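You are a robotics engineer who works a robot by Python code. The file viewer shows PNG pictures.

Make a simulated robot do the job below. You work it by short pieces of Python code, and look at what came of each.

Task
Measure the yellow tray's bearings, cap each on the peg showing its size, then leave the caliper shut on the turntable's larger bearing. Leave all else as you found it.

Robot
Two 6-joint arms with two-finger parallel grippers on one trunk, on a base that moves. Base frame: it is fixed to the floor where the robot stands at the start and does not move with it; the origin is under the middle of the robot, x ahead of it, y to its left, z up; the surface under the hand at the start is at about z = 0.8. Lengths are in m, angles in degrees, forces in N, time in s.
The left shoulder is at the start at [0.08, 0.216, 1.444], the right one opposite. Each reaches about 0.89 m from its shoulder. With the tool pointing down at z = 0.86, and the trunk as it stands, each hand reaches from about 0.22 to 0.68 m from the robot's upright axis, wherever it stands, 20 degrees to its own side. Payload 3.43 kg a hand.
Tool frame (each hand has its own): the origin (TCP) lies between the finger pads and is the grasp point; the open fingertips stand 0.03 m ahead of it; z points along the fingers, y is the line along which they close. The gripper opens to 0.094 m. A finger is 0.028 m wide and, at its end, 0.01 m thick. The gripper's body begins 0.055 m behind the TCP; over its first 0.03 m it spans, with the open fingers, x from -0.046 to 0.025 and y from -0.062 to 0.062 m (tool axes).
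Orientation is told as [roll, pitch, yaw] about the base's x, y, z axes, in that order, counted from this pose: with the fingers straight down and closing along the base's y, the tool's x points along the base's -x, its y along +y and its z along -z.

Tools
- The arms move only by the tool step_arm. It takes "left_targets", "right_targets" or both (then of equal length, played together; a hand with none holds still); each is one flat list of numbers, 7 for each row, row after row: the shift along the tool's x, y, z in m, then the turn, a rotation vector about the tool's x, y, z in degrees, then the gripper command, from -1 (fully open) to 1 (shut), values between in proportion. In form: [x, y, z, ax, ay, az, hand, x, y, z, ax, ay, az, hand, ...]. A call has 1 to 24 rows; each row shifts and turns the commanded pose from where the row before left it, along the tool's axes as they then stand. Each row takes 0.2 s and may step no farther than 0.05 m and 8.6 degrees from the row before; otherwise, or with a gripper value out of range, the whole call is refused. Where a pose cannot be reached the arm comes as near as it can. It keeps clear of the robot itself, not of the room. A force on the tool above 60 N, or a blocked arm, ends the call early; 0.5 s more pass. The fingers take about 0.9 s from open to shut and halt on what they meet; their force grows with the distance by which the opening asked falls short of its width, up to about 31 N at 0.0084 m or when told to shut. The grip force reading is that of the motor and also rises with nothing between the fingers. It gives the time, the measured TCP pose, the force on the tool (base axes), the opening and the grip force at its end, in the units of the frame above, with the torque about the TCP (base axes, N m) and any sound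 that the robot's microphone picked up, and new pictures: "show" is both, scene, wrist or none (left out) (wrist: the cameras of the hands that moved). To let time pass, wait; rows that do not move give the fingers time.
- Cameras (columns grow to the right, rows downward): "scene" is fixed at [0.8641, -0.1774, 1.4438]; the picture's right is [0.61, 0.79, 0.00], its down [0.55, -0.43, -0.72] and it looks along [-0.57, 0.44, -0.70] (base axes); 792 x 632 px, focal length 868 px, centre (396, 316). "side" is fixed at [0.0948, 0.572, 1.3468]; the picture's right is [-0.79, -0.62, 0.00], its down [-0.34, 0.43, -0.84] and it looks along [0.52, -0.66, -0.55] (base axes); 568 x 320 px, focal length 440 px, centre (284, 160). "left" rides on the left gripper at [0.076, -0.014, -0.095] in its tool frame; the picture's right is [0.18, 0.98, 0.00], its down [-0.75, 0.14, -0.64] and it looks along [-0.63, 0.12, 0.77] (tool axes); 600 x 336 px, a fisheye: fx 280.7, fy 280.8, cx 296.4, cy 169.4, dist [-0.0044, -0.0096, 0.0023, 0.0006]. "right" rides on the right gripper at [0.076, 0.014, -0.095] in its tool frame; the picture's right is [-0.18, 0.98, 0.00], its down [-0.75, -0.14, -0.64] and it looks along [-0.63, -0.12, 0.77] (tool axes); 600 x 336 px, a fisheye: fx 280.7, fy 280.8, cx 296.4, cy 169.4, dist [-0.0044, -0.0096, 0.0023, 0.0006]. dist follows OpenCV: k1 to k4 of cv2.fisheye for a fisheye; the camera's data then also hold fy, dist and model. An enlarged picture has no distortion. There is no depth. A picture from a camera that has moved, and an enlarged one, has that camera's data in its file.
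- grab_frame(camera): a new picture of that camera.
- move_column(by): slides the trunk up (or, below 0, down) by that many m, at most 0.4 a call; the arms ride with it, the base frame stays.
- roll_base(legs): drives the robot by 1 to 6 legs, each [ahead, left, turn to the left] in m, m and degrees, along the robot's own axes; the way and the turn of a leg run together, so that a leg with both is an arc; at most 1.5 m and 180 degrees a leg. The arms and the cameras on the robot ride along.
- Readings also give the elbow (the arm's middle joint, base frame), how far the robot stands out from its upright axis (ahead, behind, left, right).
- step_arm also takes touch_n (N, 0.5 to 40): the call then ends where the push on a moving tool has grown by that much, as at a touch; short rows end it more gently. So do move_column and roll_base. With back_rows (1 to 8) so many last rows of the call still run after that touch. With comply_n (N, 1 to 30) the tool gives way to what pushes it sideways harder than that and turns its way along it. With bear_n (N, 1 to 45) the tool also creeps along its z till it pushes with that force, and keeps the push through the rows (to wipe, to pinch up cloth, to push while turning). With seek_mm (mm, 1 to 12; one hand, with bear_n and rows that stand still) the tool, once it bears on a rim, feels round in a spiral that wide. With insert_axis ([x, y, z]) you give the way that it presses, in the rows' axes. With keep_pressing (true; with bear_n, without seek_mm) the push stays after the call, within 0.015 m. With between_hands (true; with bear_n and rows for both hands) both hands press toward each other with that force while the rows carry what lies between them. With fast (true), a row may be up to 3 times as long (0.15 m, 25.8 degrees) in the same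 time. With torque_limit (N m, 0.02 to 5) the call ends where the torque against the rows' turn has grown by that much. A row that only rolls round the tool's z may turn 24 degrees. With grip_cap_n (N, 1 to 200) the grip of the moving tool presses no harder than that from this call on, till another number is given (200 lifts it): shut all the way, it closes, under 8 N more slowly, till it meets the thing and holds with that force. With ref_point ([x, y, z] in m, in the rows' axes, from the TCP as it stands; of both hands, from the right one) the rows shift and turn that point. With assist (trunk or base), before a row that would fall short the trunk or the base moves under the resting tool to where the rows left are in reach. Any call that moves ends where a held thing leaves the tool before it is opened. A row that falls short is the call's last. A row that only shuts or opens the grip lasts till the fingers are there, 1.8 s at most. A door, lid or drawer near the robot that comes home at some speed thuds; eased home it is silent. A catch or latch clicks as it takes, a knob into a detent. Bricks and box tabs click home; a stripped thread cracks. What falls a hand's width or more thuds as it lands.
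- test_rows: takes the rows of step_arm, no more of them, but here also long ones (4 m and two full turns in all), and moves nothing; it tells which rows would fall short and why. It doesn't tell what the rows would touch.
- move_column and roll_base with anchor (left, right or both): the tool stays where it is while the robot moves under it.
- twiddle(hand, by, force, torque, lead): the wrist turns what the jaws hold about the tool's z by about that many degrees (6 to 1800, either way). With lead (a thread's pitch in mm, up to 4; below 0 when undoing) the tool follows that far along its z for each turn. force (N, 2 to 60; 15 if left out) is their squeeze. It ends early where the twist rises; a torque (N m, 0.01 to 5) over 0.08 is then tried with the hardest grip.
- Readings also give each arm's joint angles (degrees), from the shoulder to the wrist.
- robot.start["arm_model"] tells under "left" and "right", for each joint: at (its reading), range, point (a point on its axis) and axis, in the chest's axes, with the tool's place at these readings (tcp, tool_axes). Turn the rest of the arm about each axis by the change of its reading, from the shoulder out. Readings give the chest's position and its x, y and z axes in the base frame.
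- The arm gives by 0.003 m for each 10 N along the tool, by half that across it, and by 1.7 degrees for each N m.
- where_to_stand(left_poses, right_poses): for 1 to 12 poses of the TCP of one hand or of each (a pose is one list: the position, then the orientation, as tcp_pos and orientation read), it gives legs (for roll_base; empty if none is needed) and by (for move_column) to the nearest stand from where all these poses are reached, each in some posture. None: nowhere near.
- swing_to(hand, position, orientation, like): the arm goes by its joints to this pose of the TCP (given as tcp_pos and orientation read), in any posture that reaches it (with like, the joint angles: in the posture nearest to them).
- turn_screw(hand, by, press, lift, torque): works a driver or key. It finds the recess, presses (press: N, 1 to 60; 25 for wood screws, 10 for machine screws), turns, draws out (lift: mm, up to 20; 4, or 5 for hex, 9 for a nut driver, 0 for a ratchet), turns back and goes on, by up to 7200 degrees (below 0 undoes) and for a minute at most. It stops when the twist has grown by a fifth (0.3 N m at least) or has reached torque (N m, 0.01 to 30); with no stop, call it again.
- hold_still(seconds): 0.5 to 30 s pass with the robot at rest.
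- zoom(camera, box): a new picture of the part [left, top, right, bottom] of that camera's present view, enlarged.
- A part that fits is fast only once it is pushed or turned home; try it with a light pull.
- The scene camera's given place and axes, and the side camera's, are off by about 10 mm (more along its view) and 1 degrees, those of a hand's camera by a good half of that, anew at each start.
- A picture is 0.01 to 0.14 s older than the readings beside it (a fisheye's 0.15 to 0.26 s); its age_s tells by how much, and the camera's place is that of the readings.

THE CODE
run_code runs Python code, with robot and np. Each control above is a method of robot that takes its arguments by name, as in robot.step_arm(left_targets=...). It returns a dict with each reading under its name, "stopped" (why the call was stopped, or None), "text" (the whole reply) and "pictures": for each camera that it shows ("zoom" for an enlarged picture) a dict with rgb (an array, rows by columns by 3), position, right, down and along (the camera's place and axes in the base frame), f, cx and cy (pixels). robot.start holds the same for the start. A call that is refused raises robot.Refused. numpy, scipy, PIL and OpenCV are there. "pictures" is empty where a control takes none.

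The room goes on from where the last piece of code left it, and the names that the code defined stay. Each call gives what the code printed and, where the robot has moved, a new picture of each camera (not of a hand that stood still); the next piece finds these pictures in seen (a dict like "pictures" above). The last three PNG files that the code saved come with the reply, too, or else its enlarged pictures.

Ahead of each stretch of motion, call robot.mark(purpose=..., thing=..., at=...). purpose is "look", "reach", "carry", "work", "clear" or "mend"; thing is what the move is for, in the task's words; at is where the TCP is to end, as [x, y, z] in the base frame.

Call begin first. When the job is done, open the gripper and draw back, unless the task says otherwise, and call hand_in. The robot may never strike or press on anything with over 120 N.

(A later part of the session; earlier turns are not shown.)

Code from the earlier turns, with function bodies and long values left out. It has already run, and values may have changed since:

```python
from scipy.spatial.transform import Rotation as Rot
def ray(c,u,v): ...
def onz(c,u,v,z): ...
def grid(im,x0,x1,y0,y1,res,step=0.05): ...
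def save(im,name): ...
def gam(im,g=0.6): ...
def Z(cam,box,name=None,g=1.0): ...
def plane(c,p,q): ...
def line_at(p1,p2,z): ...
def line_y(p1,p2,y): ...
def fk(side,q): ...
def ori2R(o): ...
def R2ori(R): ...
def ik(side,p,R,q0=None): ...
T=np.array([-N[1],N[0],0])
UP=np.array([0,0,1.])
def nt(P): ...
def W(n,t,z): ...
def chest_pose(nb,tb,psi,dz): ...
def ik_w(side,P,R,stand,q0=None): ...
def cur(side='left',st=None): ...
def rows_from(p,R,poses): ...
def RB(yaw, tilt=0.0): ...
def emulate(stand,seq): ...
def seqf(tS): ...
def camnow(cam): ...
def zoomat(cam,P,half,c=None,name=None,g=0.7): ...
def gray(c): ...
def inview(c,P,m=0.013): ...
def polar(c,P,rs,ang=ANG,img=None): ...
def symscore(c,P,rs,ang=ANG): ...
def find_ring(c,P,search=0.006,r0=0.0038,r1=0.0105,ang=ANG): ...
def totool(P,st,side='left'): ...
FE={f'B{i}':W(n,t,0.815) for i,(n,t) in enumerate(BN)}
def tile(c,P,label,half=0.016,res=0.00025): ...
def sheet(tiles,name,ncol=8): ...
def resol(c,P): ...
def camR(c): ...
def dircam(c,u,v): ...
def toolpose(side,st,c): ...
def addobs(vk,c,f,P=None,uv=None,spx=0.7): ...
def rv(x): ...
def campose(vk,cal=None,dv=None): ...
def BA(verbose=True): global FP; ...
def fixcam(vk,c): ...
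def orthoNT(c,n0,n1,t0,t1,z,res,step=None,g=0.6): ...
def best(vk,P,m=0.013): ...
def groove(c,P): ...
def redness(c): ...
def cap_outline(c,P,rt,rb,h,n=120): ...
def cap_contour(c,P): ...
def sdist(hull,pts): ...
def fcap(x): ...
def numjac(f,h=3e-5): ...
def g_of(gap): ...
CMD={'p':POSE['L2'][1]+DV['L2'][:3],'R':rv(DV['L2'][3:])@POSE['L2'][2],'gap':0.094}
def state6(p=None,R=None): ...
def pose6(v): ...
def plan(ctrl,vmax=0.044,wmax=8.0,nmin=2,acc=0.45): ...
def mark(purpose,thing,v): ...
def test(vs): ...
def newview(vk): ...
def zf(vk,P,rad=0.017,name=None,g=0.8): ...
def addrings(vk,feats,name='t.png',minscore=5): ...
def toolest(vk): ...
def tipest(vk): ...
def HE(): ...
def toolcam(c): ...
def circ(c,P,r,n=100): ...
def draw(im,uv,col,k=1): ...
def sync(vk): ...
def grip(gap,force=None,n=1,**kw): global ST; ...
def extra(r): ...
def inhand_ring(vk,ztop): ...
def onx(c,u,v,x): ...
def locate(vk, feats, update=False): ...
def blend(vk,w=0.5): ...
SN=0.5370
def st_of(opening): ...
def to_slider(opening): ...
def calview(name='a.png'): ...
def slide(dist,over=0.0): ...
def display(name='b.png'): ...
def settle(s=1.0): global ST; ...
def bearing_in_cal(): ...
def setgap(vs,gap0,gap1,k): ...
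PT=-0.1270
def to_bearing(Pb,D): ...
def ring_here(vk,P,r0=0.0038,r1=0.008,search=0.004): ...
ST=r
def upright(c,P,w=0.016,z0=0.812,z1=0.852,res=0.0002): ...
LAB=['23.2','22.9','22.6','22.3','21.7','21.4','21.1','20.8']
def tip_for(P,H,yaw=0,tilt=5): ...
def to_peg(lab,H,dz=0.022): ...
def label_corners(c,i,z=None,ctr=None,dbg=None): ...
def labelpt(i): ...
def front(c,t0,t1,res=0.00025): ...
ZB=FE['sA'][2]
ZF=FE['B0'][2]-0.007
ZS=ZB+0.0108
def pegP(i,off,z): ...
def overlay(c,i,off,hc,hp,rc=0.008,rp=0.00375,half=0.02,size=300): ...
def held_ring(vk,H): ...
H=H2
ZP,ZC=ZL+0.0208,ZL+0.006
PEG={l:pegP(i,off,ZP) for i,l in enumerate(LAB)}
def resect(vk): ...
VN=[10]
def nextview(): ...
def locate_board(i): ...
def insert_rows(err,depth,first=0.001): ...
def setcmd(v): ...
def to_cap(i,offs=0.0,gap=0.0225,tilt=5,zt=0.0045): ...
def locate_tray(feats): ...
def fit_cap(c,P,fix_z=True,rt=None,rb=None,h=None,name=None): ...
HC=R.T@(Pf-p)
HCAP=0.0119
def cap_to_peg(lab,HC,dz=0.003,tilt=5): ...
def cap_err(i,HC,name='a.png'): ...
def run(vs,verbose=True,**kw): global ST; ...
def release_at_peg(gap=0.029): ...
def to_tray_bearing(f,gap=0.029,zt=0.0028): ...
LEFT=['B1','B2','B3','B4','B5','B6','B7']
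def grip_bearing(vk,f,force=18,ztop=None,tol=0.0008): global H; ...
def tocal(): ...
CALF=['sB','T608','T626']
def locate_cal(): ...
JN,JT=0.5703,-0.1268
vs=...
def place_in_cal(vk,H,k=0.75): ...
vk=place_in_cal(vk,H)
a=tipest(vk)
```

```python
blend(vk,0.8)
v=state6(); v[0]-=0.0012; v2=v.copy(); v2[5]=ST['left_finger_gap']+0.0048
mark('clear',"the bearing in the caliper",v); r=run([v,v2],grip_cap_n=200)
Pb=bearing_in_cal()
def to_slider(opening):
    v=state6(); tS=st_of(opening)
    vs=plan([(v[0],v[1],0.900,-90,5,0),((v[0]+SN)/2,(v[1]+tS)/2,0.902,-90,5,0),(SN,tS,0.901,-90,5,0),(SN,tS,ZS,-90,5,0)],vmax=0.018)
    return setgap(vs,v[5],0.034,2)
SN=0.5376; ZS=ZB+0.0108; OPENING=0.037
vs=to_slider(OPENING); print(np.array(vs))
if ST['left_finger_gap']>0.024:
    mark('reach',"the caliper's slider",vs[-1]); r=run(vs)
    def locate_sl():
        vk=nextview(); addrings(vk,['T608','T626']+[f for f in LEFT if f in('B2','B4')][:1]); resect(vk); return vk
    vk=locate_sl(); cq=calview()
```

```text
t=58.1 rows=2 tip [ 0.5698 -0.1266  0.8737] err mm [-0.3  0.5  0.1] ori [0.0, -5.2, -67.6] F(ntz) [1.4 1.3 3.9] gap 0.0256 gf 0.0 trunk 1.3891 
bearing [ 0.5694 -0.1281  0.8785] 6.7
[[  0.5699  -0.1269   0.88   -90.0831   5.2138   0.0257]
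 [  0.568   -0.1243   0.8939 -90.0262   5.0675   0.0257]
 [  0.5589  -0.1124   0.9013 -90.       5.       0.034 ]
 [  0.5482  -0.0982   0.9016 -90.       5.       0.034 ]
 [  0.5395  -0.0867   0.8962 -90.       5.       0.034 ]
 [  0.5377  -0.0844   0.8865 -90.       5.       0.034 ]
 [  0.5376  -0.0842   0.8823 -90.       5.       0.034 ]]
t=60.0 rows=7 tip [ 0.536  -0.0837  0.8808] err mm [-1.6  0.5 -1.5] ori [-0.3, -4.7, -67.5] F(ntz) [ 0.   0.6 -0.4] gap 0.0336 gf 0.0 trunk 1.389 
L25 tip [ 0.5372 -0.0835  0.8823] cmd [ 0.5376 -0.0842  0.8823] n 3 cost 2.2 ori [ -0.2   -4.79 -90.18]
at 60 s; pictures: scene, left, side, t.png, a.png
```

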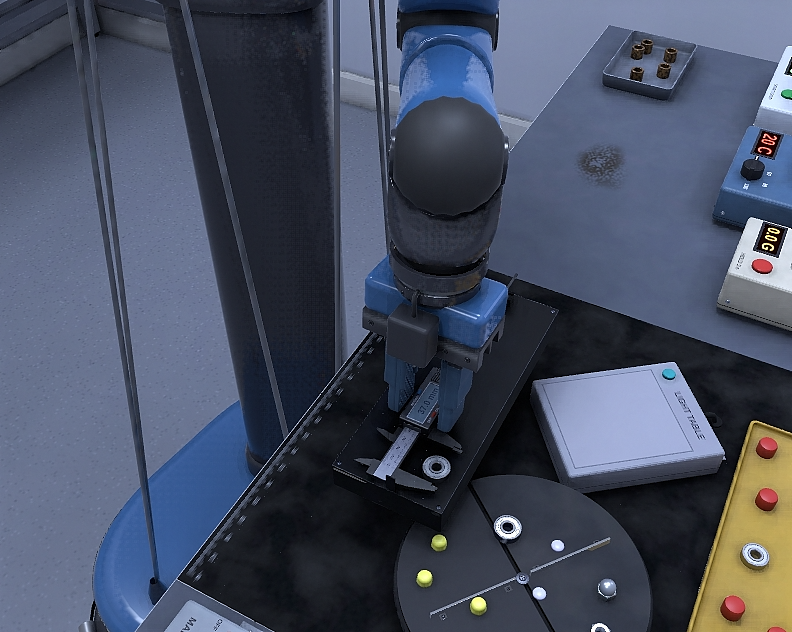

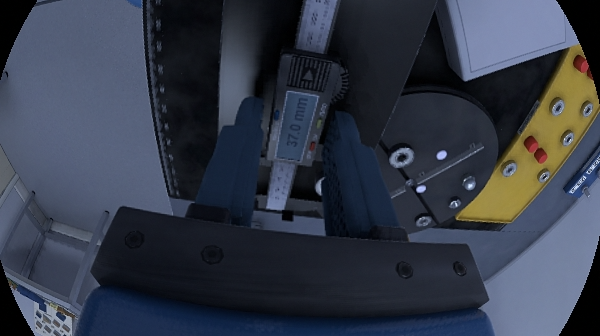

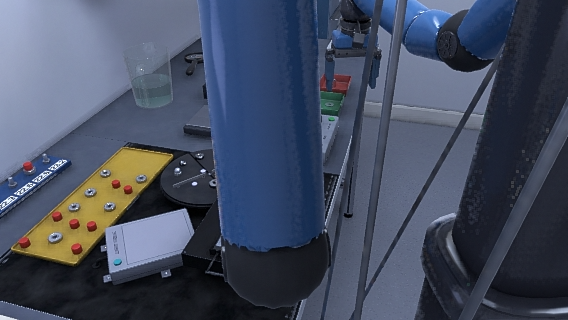

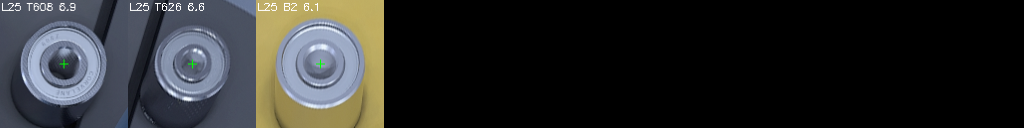

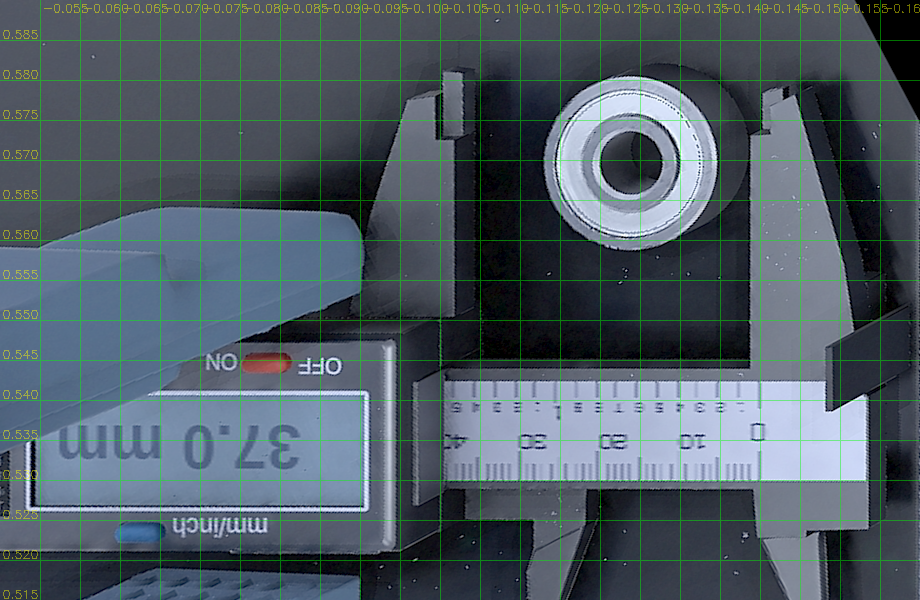

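```python
def shut_on(Dexp,over=0.0016):
    v=state6(); e=v.copy(); e[1]-=OPENING-Dexp
    mark('work',"the caliper, shut on the bearing",e); r=grip(0.0,10)
    vs=slide(-(OPENING-Dexp),over); r=run(vs,touch_n=9); settle(0.8)
    calview(); display()
shut_on(0.0217)
```

```text
t=61.3 grip tip [ 0.5361 -0.0839  0.8813] F [-0.6  0.8  0.7] gap 0.0261 gf 9.1 stop None 
t=62.7 rows=6 tip [ 0.5386 -0.1002  0.8818] err mm [ 1.   0.9 -0.5] ori [-0.2, -4.6, -67.1] F(ntz) [1.  2.8 1.9] gap 0.0262 gf 8.5 trunk 1.3887 
F mean [1.17 2.54 0.  ]
at 64 s; pictures: scene, left, side, a.png, b.png
```

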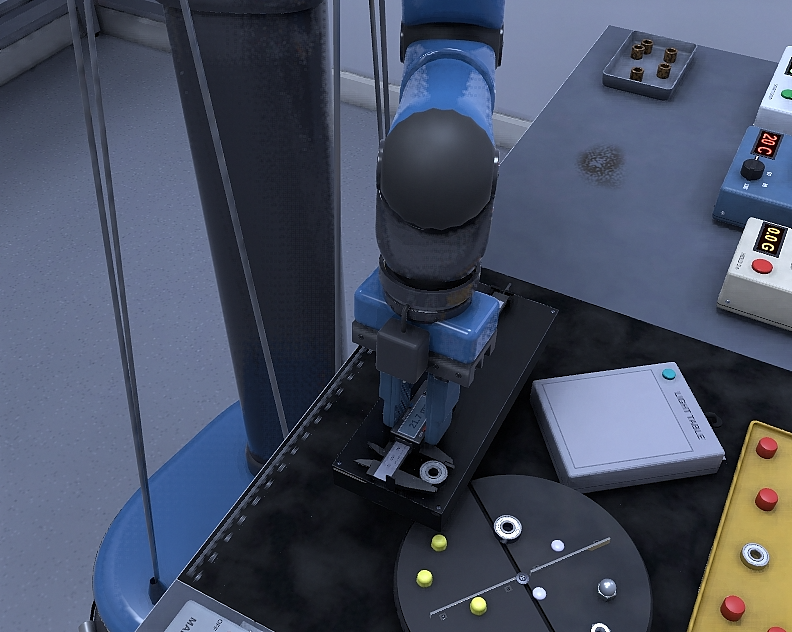

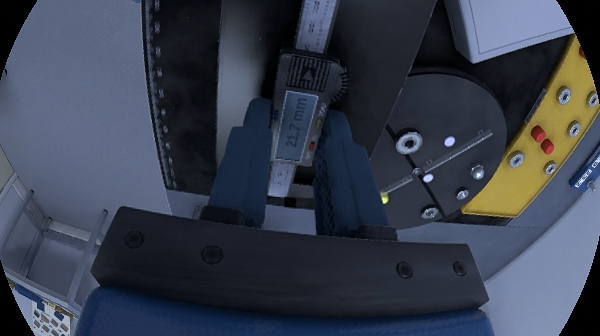

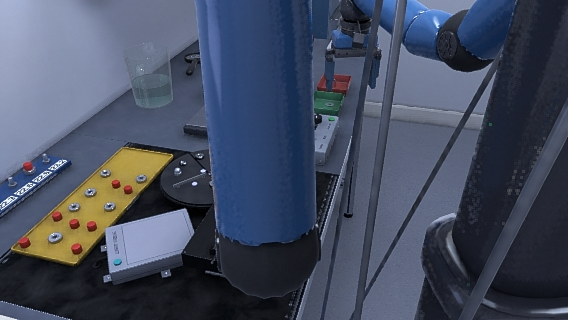

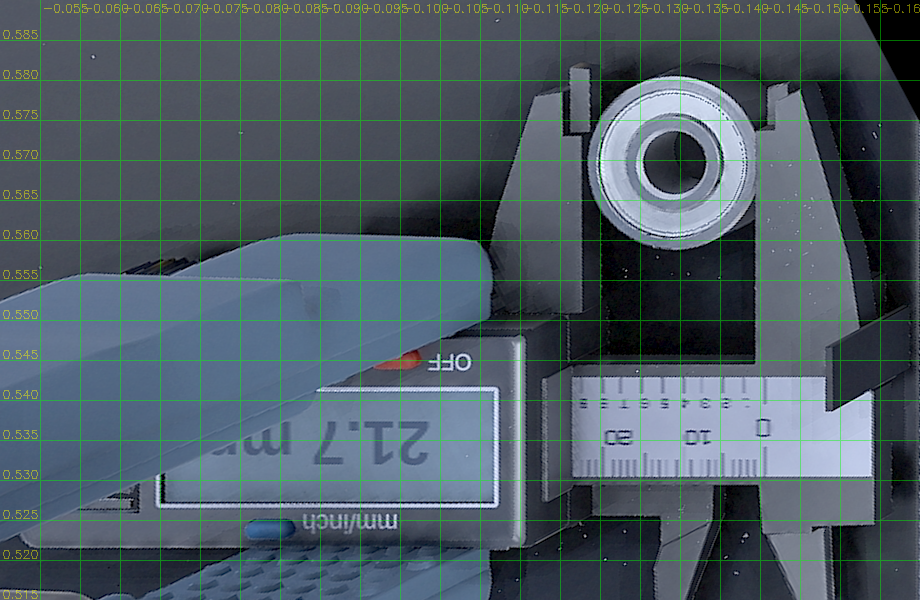

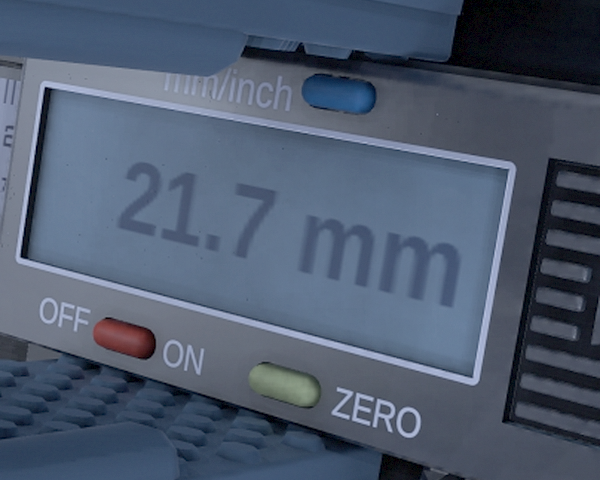

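```python
bearing_in_cal()
def open_cal(D,over):
    vs=[state6()+np.array([0,x,0,0,0,0]) for x in np.array([0.2,0.55,0.87,1.0])*(0.0372-D+over+0.0004)]
    mark('work',"the caliper's slider, open",vs[-1]); r=run(vs)
    mark('clear',"the caliper's slider",vs[-1]); r=grip(0.0315,200)
    display()
def to_bearing(Pb,D):
    v=state6(); n_=nt(Pb)[0]+0.0003
    vs=plan([(v[0],v[1],0.901,-90,5,0),((v[0]+n_)/2,(v[1]+PT)/2,0.902,-90,5,0),(n_,PT,0.900,-90,5,0),(n_,PT,ZB+0.0135,-90,5,0)],vmax=0.018)
    return setgap(vs,v[5],D+0.0040,2)
open_cal(0.0217,0.0016)
Pb=bearing_in_cal(); calview()
vs=to_bearing(Pb,0.0217); mark('reach',"the measured bearing",vs[-1]); r=run(vs)
vk=locate_cal()
```

```text
bearing [ 0.5694 -0.1335  0.8785] 8.8
t=64.6 rows=4 tip [ 0.5374 -0.0827  0.8817] err mm [-0.2  0.9 -0.6] ori [-0.3, -4.8, -67.3] F(ntz) [-1.1 -1.   0.2] gap 0.0262 gf 9.1 trunk 1.3887 
t=65.3 grip tip [ 0.538  -0.0821  0.8833] F [-0.   0.2  0.2] gap 0.0311 gf 0.1 stop None 
bearing [ 0.5694 -0.1328  0.8785] 8.5
t=67.2 rows=7 tip [ 0.5702 -0.1258  0.8847] err mm [ 0.5  1.2 -0.3] ori [-0.3, -4.7, -67.5] F(ntz) [ 0.  -0.2 -0.1] gap 0.0253 gf 0.1 trunk 1.3887 
L26 tip [ 0.5698 -0.1258  0.8853] cmd [ 0.5697 -0.127   0.885 ] n 5 cost 3.4 ori [ -0.26  -4.77 -90.04]
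at 67 s; pictures: scene, left, side, b.png, a.png, t.png
```

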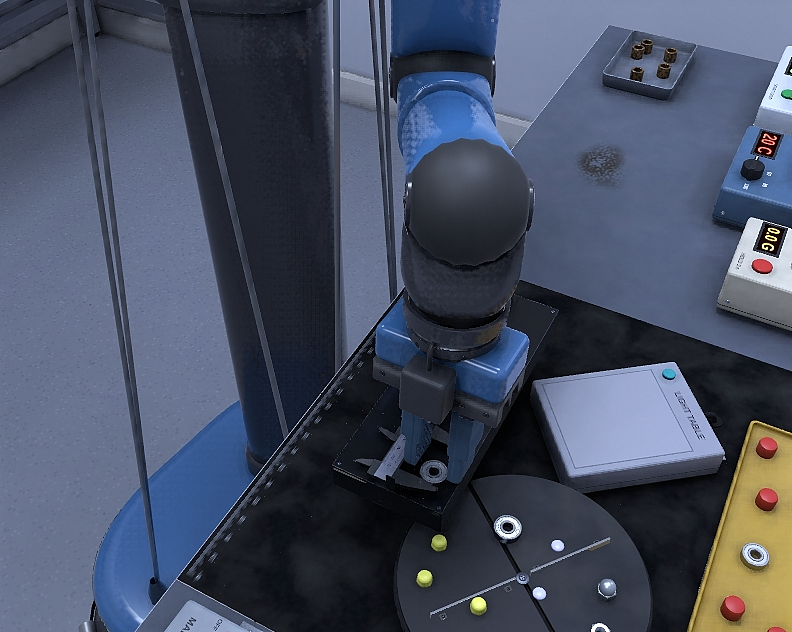

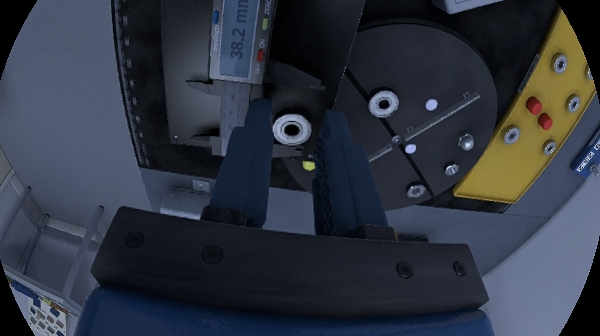

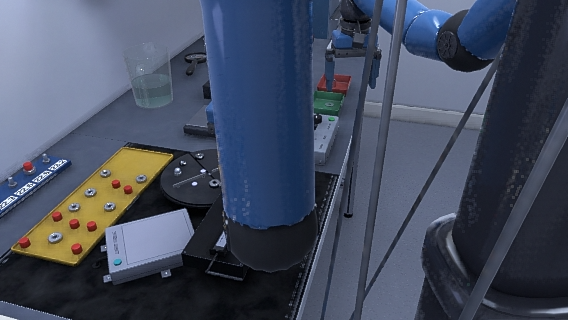

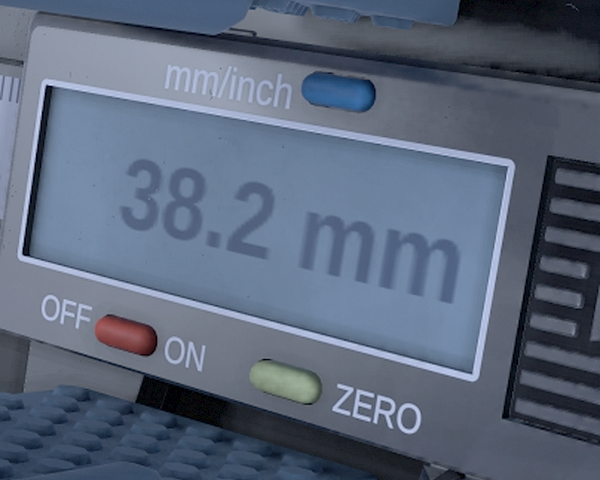

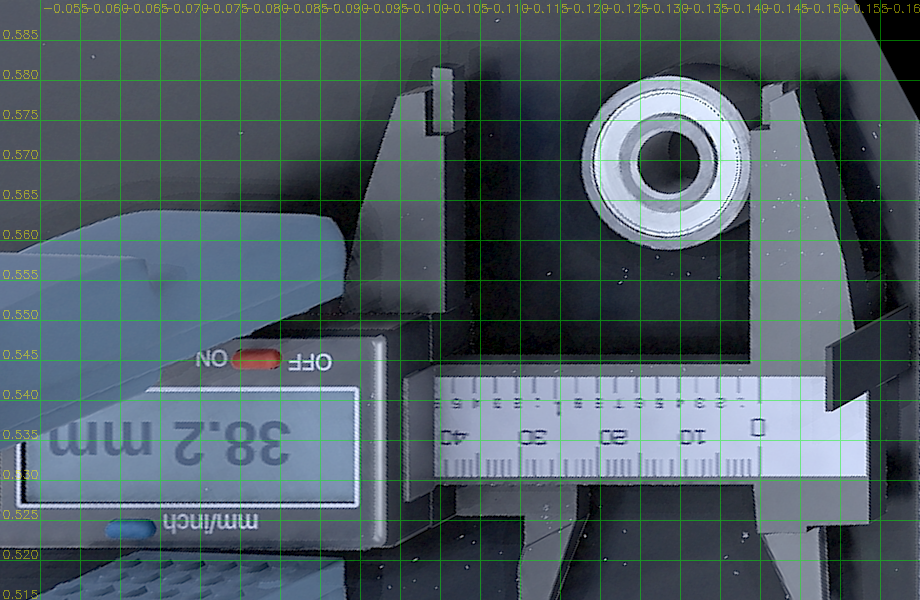

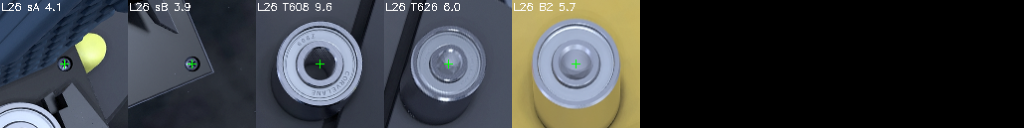

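```python
OPENING=0.0382
def pick_from_cal(vk,Pb):
    global H
    a=tipest(vk); v=state6(); d=np.array([nt(Pb)[0]+0.0003-a[0],PT-a[1]])*0.8; drop=a[2]-(ZB+0.0020)
    vs=[v+np.array([d[0],d[1],-x,0,0,0]) for x in (0.003,drop-0.003,drop)]
    mark('reach',"the measured bearing",vs[-1]); r=run(vs,touch_n=5)
    if r['stopped']: return None
    r=grip(0.0,20); vk=locate_cal()
    H,Pf,s,c=inhand_ring(vk,ZB+0.007); print('in hand',H,nt(Pf),round(s,1)); blend(vk,0.7)
    return vk
def to_peg(lab,H,dz=0.0035,tilt=5):
    v=state6(); e=tip_for(PEG[lab]+(dz+0.007)*UP,H,0,tilt)
    return plan([(v[0],v[1]+0.002,0.897,-90,5,0),(v[0]+0.04,v[1]+0.005+0.05*(e[1]-v[1]),0.904,-80,6,0),(e[0]-0.12,e[1]-0.15*(e[1]-v[1]),0.895,-10,tilt,0),(e[0]-0.01,e[1],0.875,0,tilt,0),(e[0],e[1],e[2]+0.012,0,tilt,0),e],acc=0.4)
def bearing_err(i):
    global H
    vk=locate_board(i); H,Pf,s,c=held_ring(vk,H); err=nt(Pf-0.007*UP-PEG[LAB[i]]); print('bearing bottom - pin top mm',np.round(err*1e3,2),H,round(s,1))
    Z('left',[215,20,385,190],'a.png',0.7); return vk,err
vk=pick_from_cal(vk,Pb)
if vk and 0.018<ST['left_finger_gap']<0.024:
    vs=to_peg('21.7',H); print(np.array(vs)[:,:4]); t_=test(vs); print(t_)
    if 'every row' in t_:
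        mark('carry',"the bearing, to the 21.7 peg",vs[-1]); r=run(vs); vk,err=bearing_err(4)
```

```text
t=68.6 rows=3 tip [ 0.5682 -0.1285  0.8742] err mm [-1.5 -0.6  0.9] ori [-0.2, -4.7, -67.5] F(ntz) [ 0.3 -0.2  0.5] gap 0.0253 gf 0.0 trunk 1.3887 stopped in row 3 (left hand): the force on the tool changed by as much as was asked; the commanded pose now lies on the row's line, as far along as the tool got
at 69 s; pictures: scene, left, side
```

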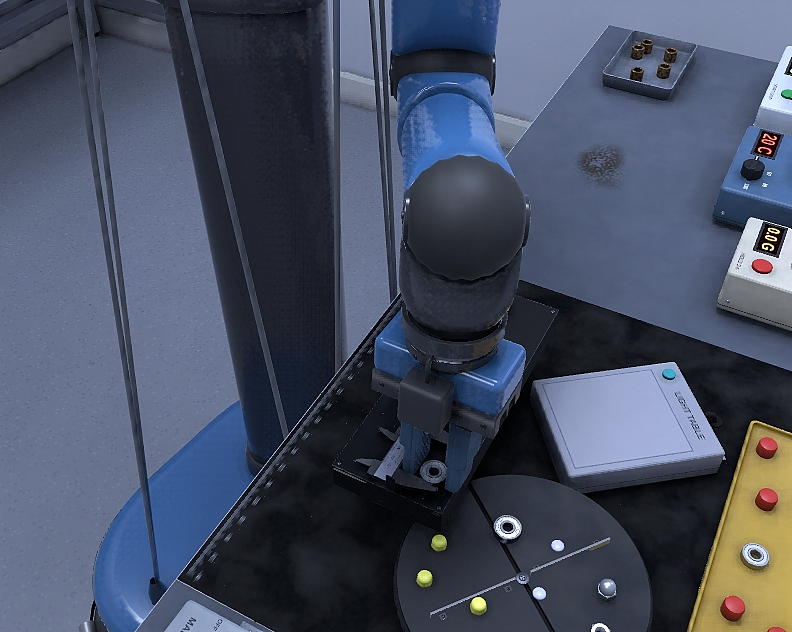

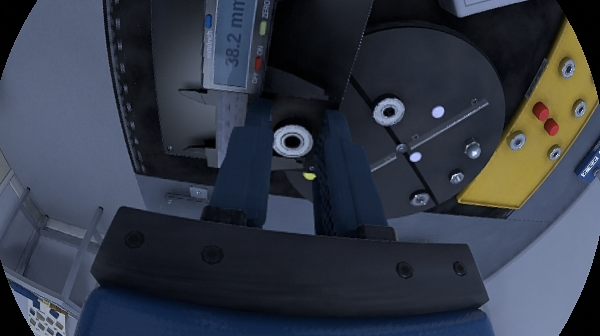

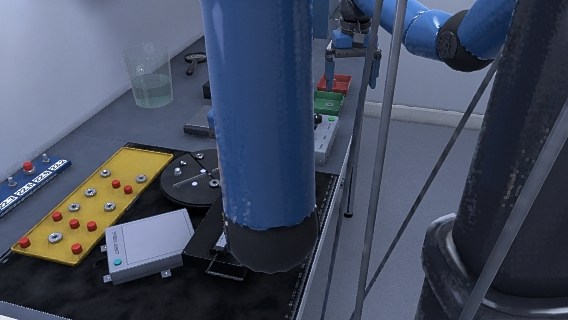

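```python
vk=locate_cal(); Pb=bearing_in_cal(); a=tipest(vk); print('tip over block',a[2]-ZB)
calview()
if a[2]<ZB+0.0034:
    r=grip(0.0,20); vk=locate_cal()
    H,Pf,s,c=inhand_ring(vk,ZB+0.007); print('in hand',H,nt(Pf),round(s,1)); blend(vk,0.7)
Z('left',[215,20,385,190],'b.png',0.7);
```

```text
L27 tip [ 0.5694 -0.1271  0.8736] cmd [ 0.5697 -0.1279  0.8742] n 5 cost 3.5 ori [ -0.19  -4.76 -90.04]
bearing [ 0.5694 -0.1328  0.8785] 6.6
tip over block 0.0020304036180461837
t=69.8 grip tip [ 0.5682 -0.1285  0.8742] F [-0.1  0.5  0.1] gap 0.0207 gf 18.0 stop None 
L28 tip [ 0.5694 -0.1272  0.8736] cmd [ 0.5697 -0.1279  0.8742] n 4 cost 3.1 ori [ -0.17  -4.71 -90.03]
in hand [-0.0059 -0.0001  0.0255] [ 0.5693 -0.1327  0.8785] 3.9
at 70 s; pictures: scene, left, side, a.png, t.png, b.png
```

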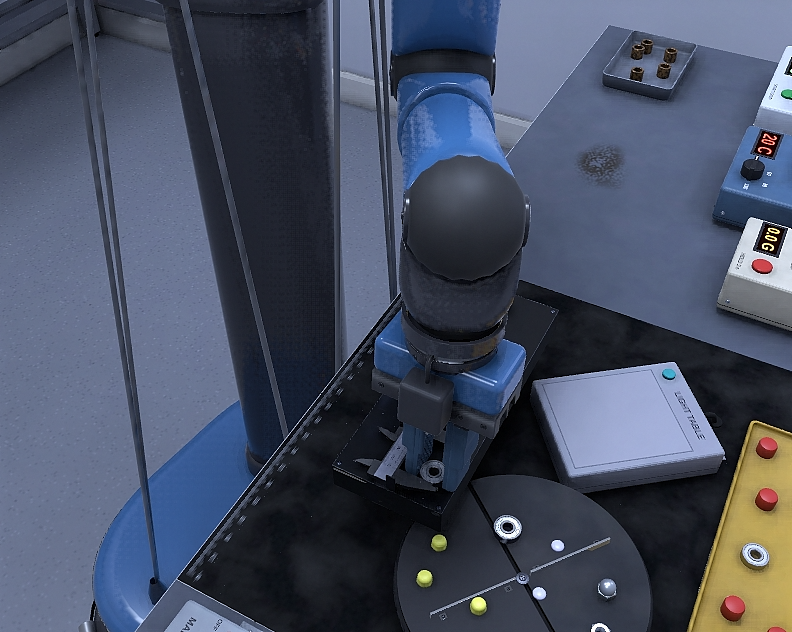

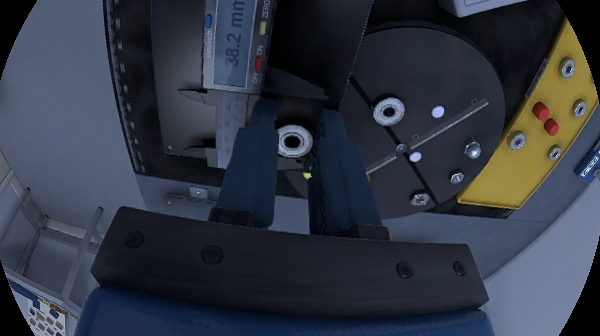

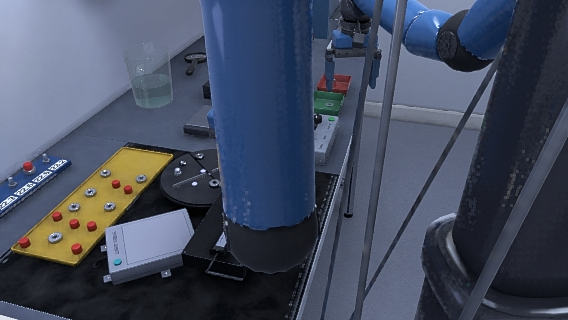

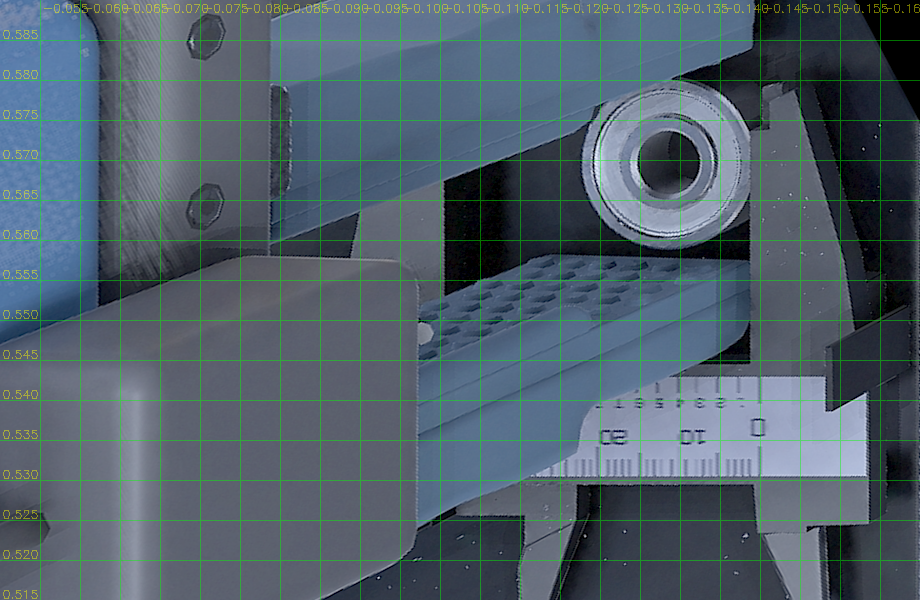

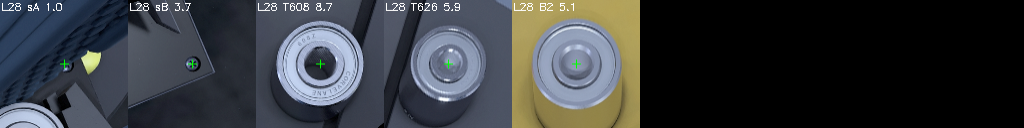

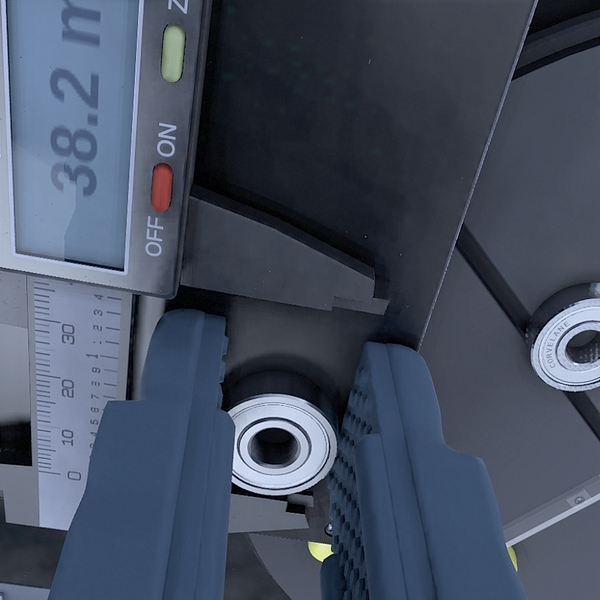

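```python
vs=to_peg('21.7',H); print(np.array(vs)[:,:4]); t_=test(vs); print(t_)
if 'every row' in t_:
    mark('carry',"the bearing, to the 21.7 peg",vs[-1]); r=run(vs); vk,err=bearing_err(4)
```

```text
[[  0.5718  -0.1256   0.8872 -89.4422]
 [  0.5926  -0.1184   0.9009 -84.2335]
 [  0.6254  -0.1049   0.902  -76.3839]
 [  0.6586  -0.0902   0.9018 -68.5315]
 [  0.6919  -0.075    0.9013 -60.6793]
 [  0.7253  -0.0597   0.9004 -52.8273]
 [  0.7587  -0.0443   0.8995 -44.9756]
 [  0.7927  -0.0287   0.8984 -37.124 ]
 [  0.8278  -0.013    0.8969 -29.2723]
 [  0.8647   0.0029   0.8949 -21.4206]
 [  0.9044   0.0189   0.8921 -13.6776]
 [  0.945    0.0332   0.8878  -7.0606]
 [  0.9861   0.0439   0.8801  -2.8985]
 [  1.0182   0.0511   0.8684  -0.2385]
 [  1.027    0.0517   0.849    0.    ]
 [  1.0277   0.0517   0.8399   0.    ]]
every row is in reach
t=73.5 rows=16 tip [1.0287 0.0509 0.8408] err mm [ 1.  -0.8  0.9] ori [0.2, -5.1, 22.4] F(ntz) [ 0.6  0.1 -0.1] gap 0.0207 gf 18.3 trunk 1.3888 
L29 tip [1.027  0.0499 0.8411] cmd [1.0277 0.0517 0.8399] n 20 cost 6.8 ori [ 0.3  -5.1  -0.36]
bearing bottom - pin top mm [-0.72 -1.85  4.7 ] [-0.0059 -0.0001  0.0255] 3.6
at 73 s; pictures: scene, left, side, a.png
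```

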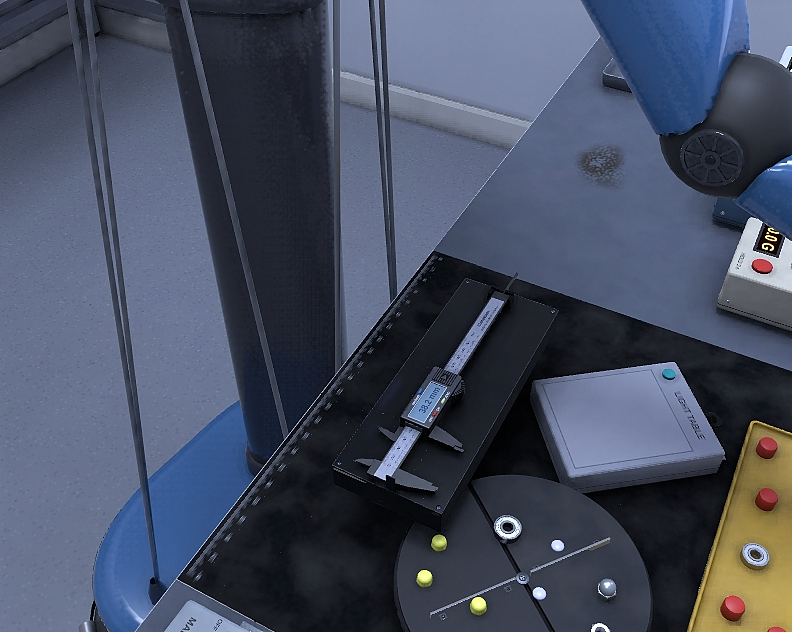

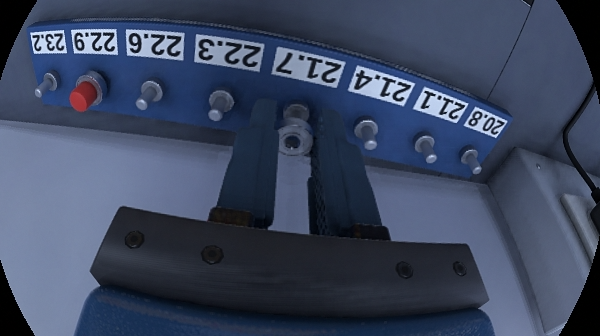

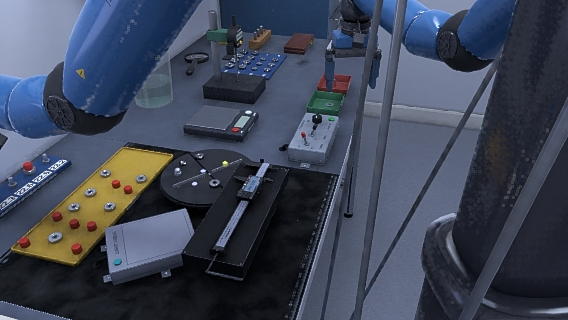

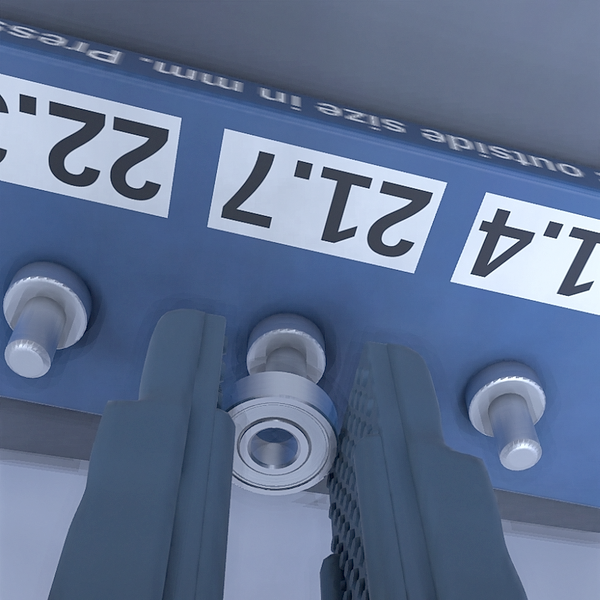

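```python
def seat_bearing(i,vk,err):
    lab=LAB[i]; mark('carry',f"the bearing, onto the {lab} peg",tip_for(PEG[lab]+(ZC+0.007-ZP)*UP,H))
    if np.hypot(*err[:2])>0.0007:
        v=state6(); v[:2]-=err[:2]*0.9; dz=max(0,err[2]-0.0016)
        r=run([v-np.array([0,0,dz*0.6,0,0,0]),v-np.array([0,0,dz,0,0,0])]); vk,err=bearing_err(i)
        if np.hypot(*err[:2])>0.0013: return False
    v=state6(); v[:2]-=err[:2]*0.8; dep=err[2]+ZP-ZC
    ds=[err[2]*0.6,err[2]+0.0012,err[2]+0.003,err[2]+0.006,dep-0.005,dep-0.002,dep+0.0003]
    r=run([v-np.array([0,0,d,0,0,0]) for d in ds],touch_n=10)
    vk,err=bearing_err(i); left=err[2]+ZP-ZC; print('left to the collar mm',round(left*1e3,1))
    return left<0.0025
ok=seat_bearing(4,vk,err); print(ok)
zduct=Z('left',[470,130,600,260],'b.png',0.7); vduct=f'L{VN[0]}'
```

```text
t=74.1 rows=2 tip [1.0304 0.0519 0.836 ] err mm [ 2.  -1.4 -0.8] ori [0.1, -5.1, 22.4] F(ntz) [ 0.  -0.2 -0.1] gap 0.0207 gf 18.8 trunk 1.3885 
L30 tip [1.0279 0.051  0.8393] cmd [1.0284 0.0534 0.8368] n 20 cost 25.5 ori [ 0.27 -5.11 -0.47]
bearing bottom - pin top mm [ 0.18 -0.7   2.84] [-0.0059 -0.0001  0.0255] 3.7
t=75.9 rows=7 tip [1.0287 0.0523 0.8207] err mm [ 0.5 -1.7  1.8] ori [-0.1, -5.3, 22.4] F(ntz) [ 0.6 -2.   4.1] gap 0.0207 gf 18.0 trunk 1.3875 
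L31 tip [1.0275 0.052  0.8219] cmd [1.0282 0.0539 0.8189] n 20 cost 9.1 ori [ 0.15 -5.31 -0.51]
bearing bottom - pin top mm [ -0.3    0.32 -14.54] [-0.0059 -0.0001  0.0255] 2.9
left to the collar mm 0.3
True
at 76 s; pictures: scene, left, side, a.png, b.png
```

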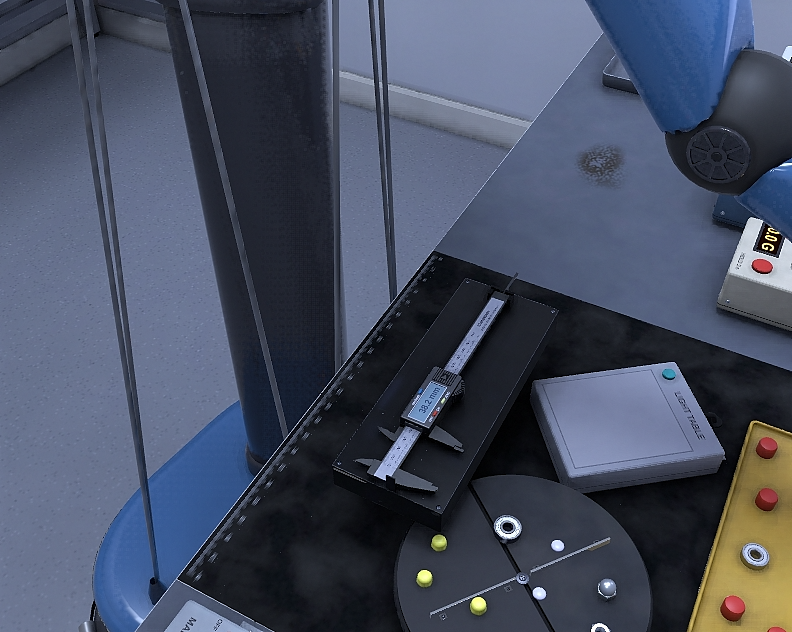

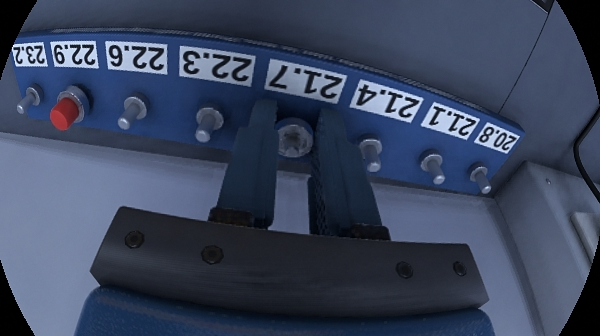

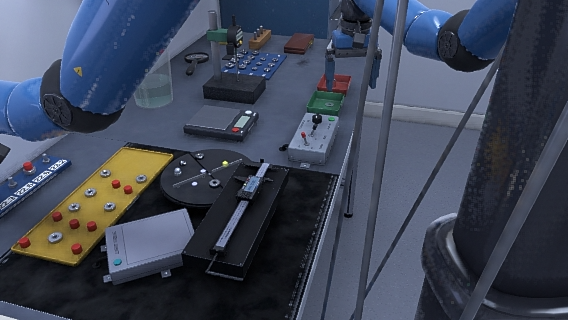

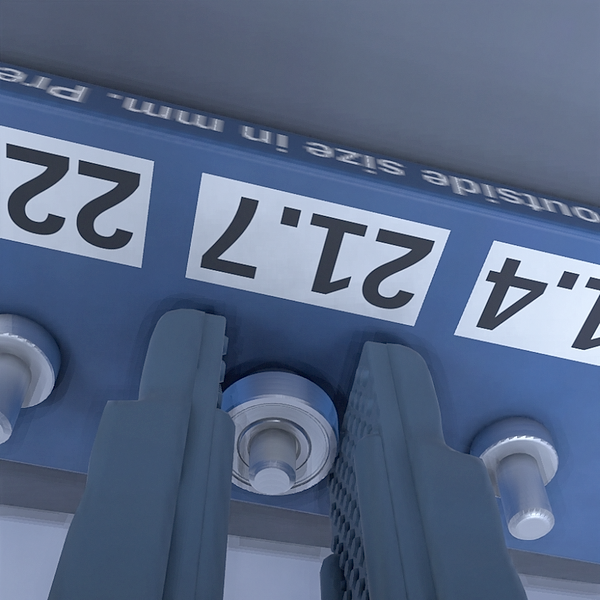

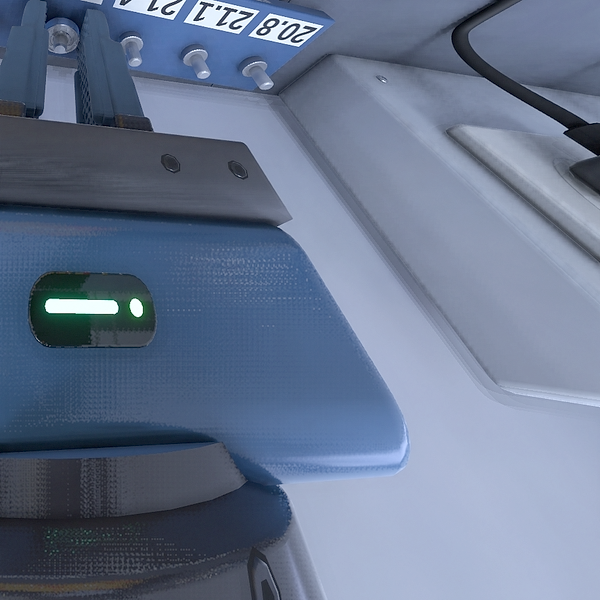

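```python
cd=fixcam(vduct,zduct); o,d=ray(cd,497,388); print('duct top',nt(o+d*((0.255-o@T)/(d@T))), 'foot',nt(onz(cd,277,95,0.8)),nt(onz(cd,332,55,0.8)))
tc=toolcam(zduct); print('plate end',onz(tc,293,222,-0.07),onz(tc,246,138,-0.055),'blue',onz(tc,409,450,-0.105))
def release_bearing(i):
    global vk
    v=state6(); v[5]=0.029; mark('clear',f"the bearing on the {LAB[i]} peg",v); r=grip(0.029,200)
    vk=locate_board(i); blend(vk,0.7)
    P=PEG[LAB[i]]+(ZC+0.007-ZP)*UP; c=zf(vk,P,0.018); im=gam(c['rgb'],0.7).copy(); draw(im,circ(c,P,float(LAB[i])/2000),(255,0,0)); save(im,'b.png')
def fetch_cap(k,offs=0.0,tilt=5,zt=0.0045,gap=0.0225):
    vs=to_cap(k,offs,gap,tilt,zt); mark('reach',"a cap in the yellow tray",vs[-1]); r=run(vs)
    vk=locate_tray(tray_feats()); print('tip - cap mm',np.round((tipest(vk)-nt(FE[f'C{k}'])+[0,0,HCAP])*1e3,1))
    Z('left',[235,60,365,190],'a.png',0.7); return vk
def tray_feats(): return LEFT+(['T608','T626'] if len(LEFT)<3 else [])
release_bearing(4)
vk=fetch_cap(4)
```

```text
duct top [1.0824 0.255  0.9596] foot [1.0823 0.2536 0.8   ] [1.0325 0.2567 0.8   ]
plate end [ 0.0117  0.0606 -0.07  ] [ 0.0257  0.0459 -0.055 ] blue [-0.0002  0.0682 -0.105 ]
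t=77.0 grip tip [1.0295 0.053  0.8209] F [ 0.5 -0.1  0.4] gap 0.0289 gf 0.0 stop None 
L32 tip [1.0286 0.0525 0.8212] cmd [1.0282 0.0539 0.8189] n 20 cost 14.9 ori [ 0.14 -5.21 -0.48]
t=79.3 rows=9 tip [0.8433 0.021  0.8071] err mm [ 0.6 -0.3 -0.6] ori [-0.2, -5.2, 23.2] F(ntz) [ 0.1 -0.9  0.1] gap 0.023 gf 0.0 trunk 1.3886 
L33 tip [0.8426 0.0207 0.8069] cmd [0.8427 0.0213 0.8078] n 4 cost 1.6 ori [-0.22 -5.11  0.57]
tip - cap mm [-0.1 -0.6  3.5]
at 79 s; pictures: scene, left, side, b.png, t.png, a.png
```

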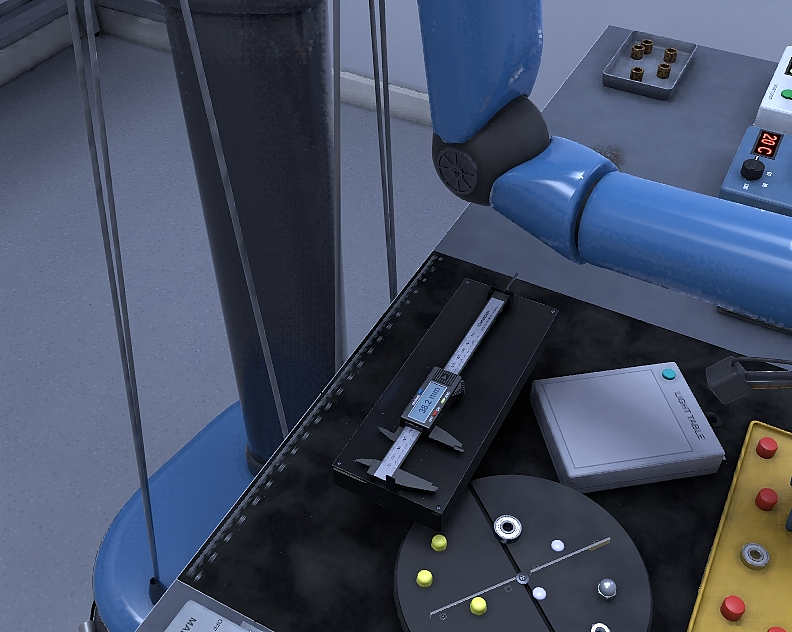

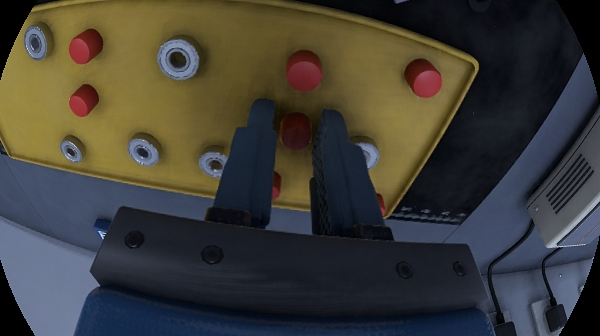

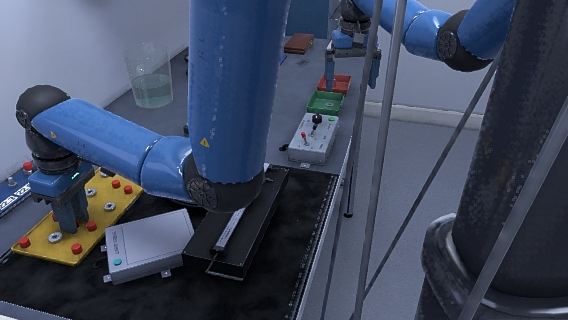

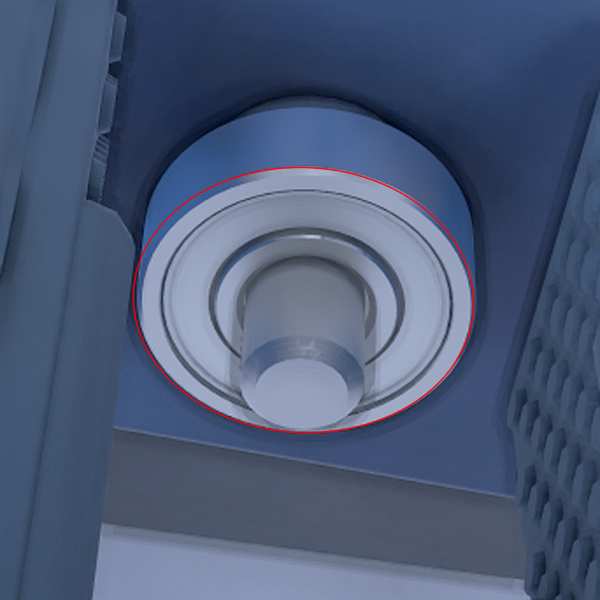

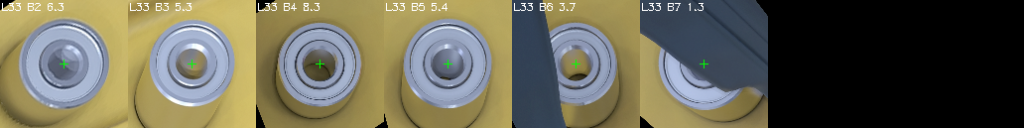

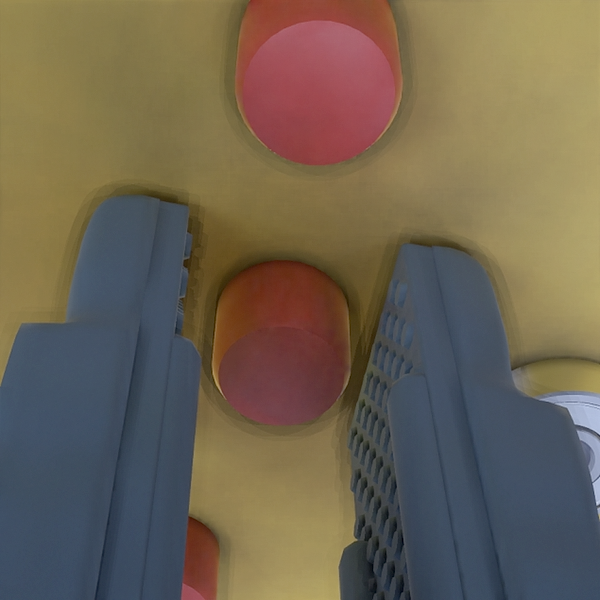

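```python
def blend(vk,w=0.5,wr=0.25):
    p,R=toolest(vk); tipc=CMD['p']+0.03*CMD['R'][:,2]; tipc=tipc+w*(p+0.03*R[:,2]-tipc)
    CMD['R']=rv(wr*Rot.from_matrix(R@CMD['R'].T).as_rotvec())@CMD['R']; CMD['p']=tipc-0.03*CMD['R'][:,2]
def sync(vk): blend(vk,1.0,0.0)
def grip_cap(k):
    global HC
    r=grip(0.0,200); vk=locate_tray(tray_feats())
    p,R=toolest(vk); P=FE[f'C{k}'].copy(); P+=R[:,1]*((p-P)@R[:,1])
    c=zf(vk,P-0.005*UP,0.016); Pf,dr,res,n_=fit_cap(c,P,name='b.png'); HC=R.T@(Pf-p); print('cap',nt(Pf),round(dr*1e3,2),n_,'in hand',HC)
    blend(vk,0.5); return 0.013<ST['left_finger_gap']<0.017
def carry_cap(i,tilt=5):
    vs=cap_to_peg(LAB[i],HC,0.003,tilt); mark('carry',f"the cap, to the {LAB[i]} peg",vs[-1]); r=run(vs)
    return cap_err(i,HC)
if grip_cap(4): vk,err=carry_cap(4)
```

```text
t=80.0 grip tip [0.8433 0.0208 0.8066] F [-1.   0.4 -0.9] gap 0.0149 gf 30.8 stop None 
L34 tip [0.8422 0.0201 0.8062] cmd [0.8427 0.0213 0.8078] n 5 cost 2.9 ori [-0.24 -5.1   0.56]
cap [0.8425 0.02   0.8153] 0.05 61 in hand [-0.0011 -0.0001  0.021 ]
t=82.2 rows=9 tip [1.0328 0.0518 0.839 ] err mm [-0.2  0.1 -1.3] ori [0.1, -5.0, 22.7] F(ntz) [-0.2  0.5  0.6] gap 0.0149 gf 30.6 trunk 1.3885 
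L35 tip [1.0321 0.0527 0.8411] cmd [1.0329 0.0517 0.8403] n 16 cost 19.4 ori [ 0.26 -5.   -0.17]
cap bottom - pin top mm [-0.85  0.91  3.86] slip seen mm [0.05 0.12 0.  ] -0.02 60
at 82 s; pictures: scene, left, side, t.png, b.png, a.png
```

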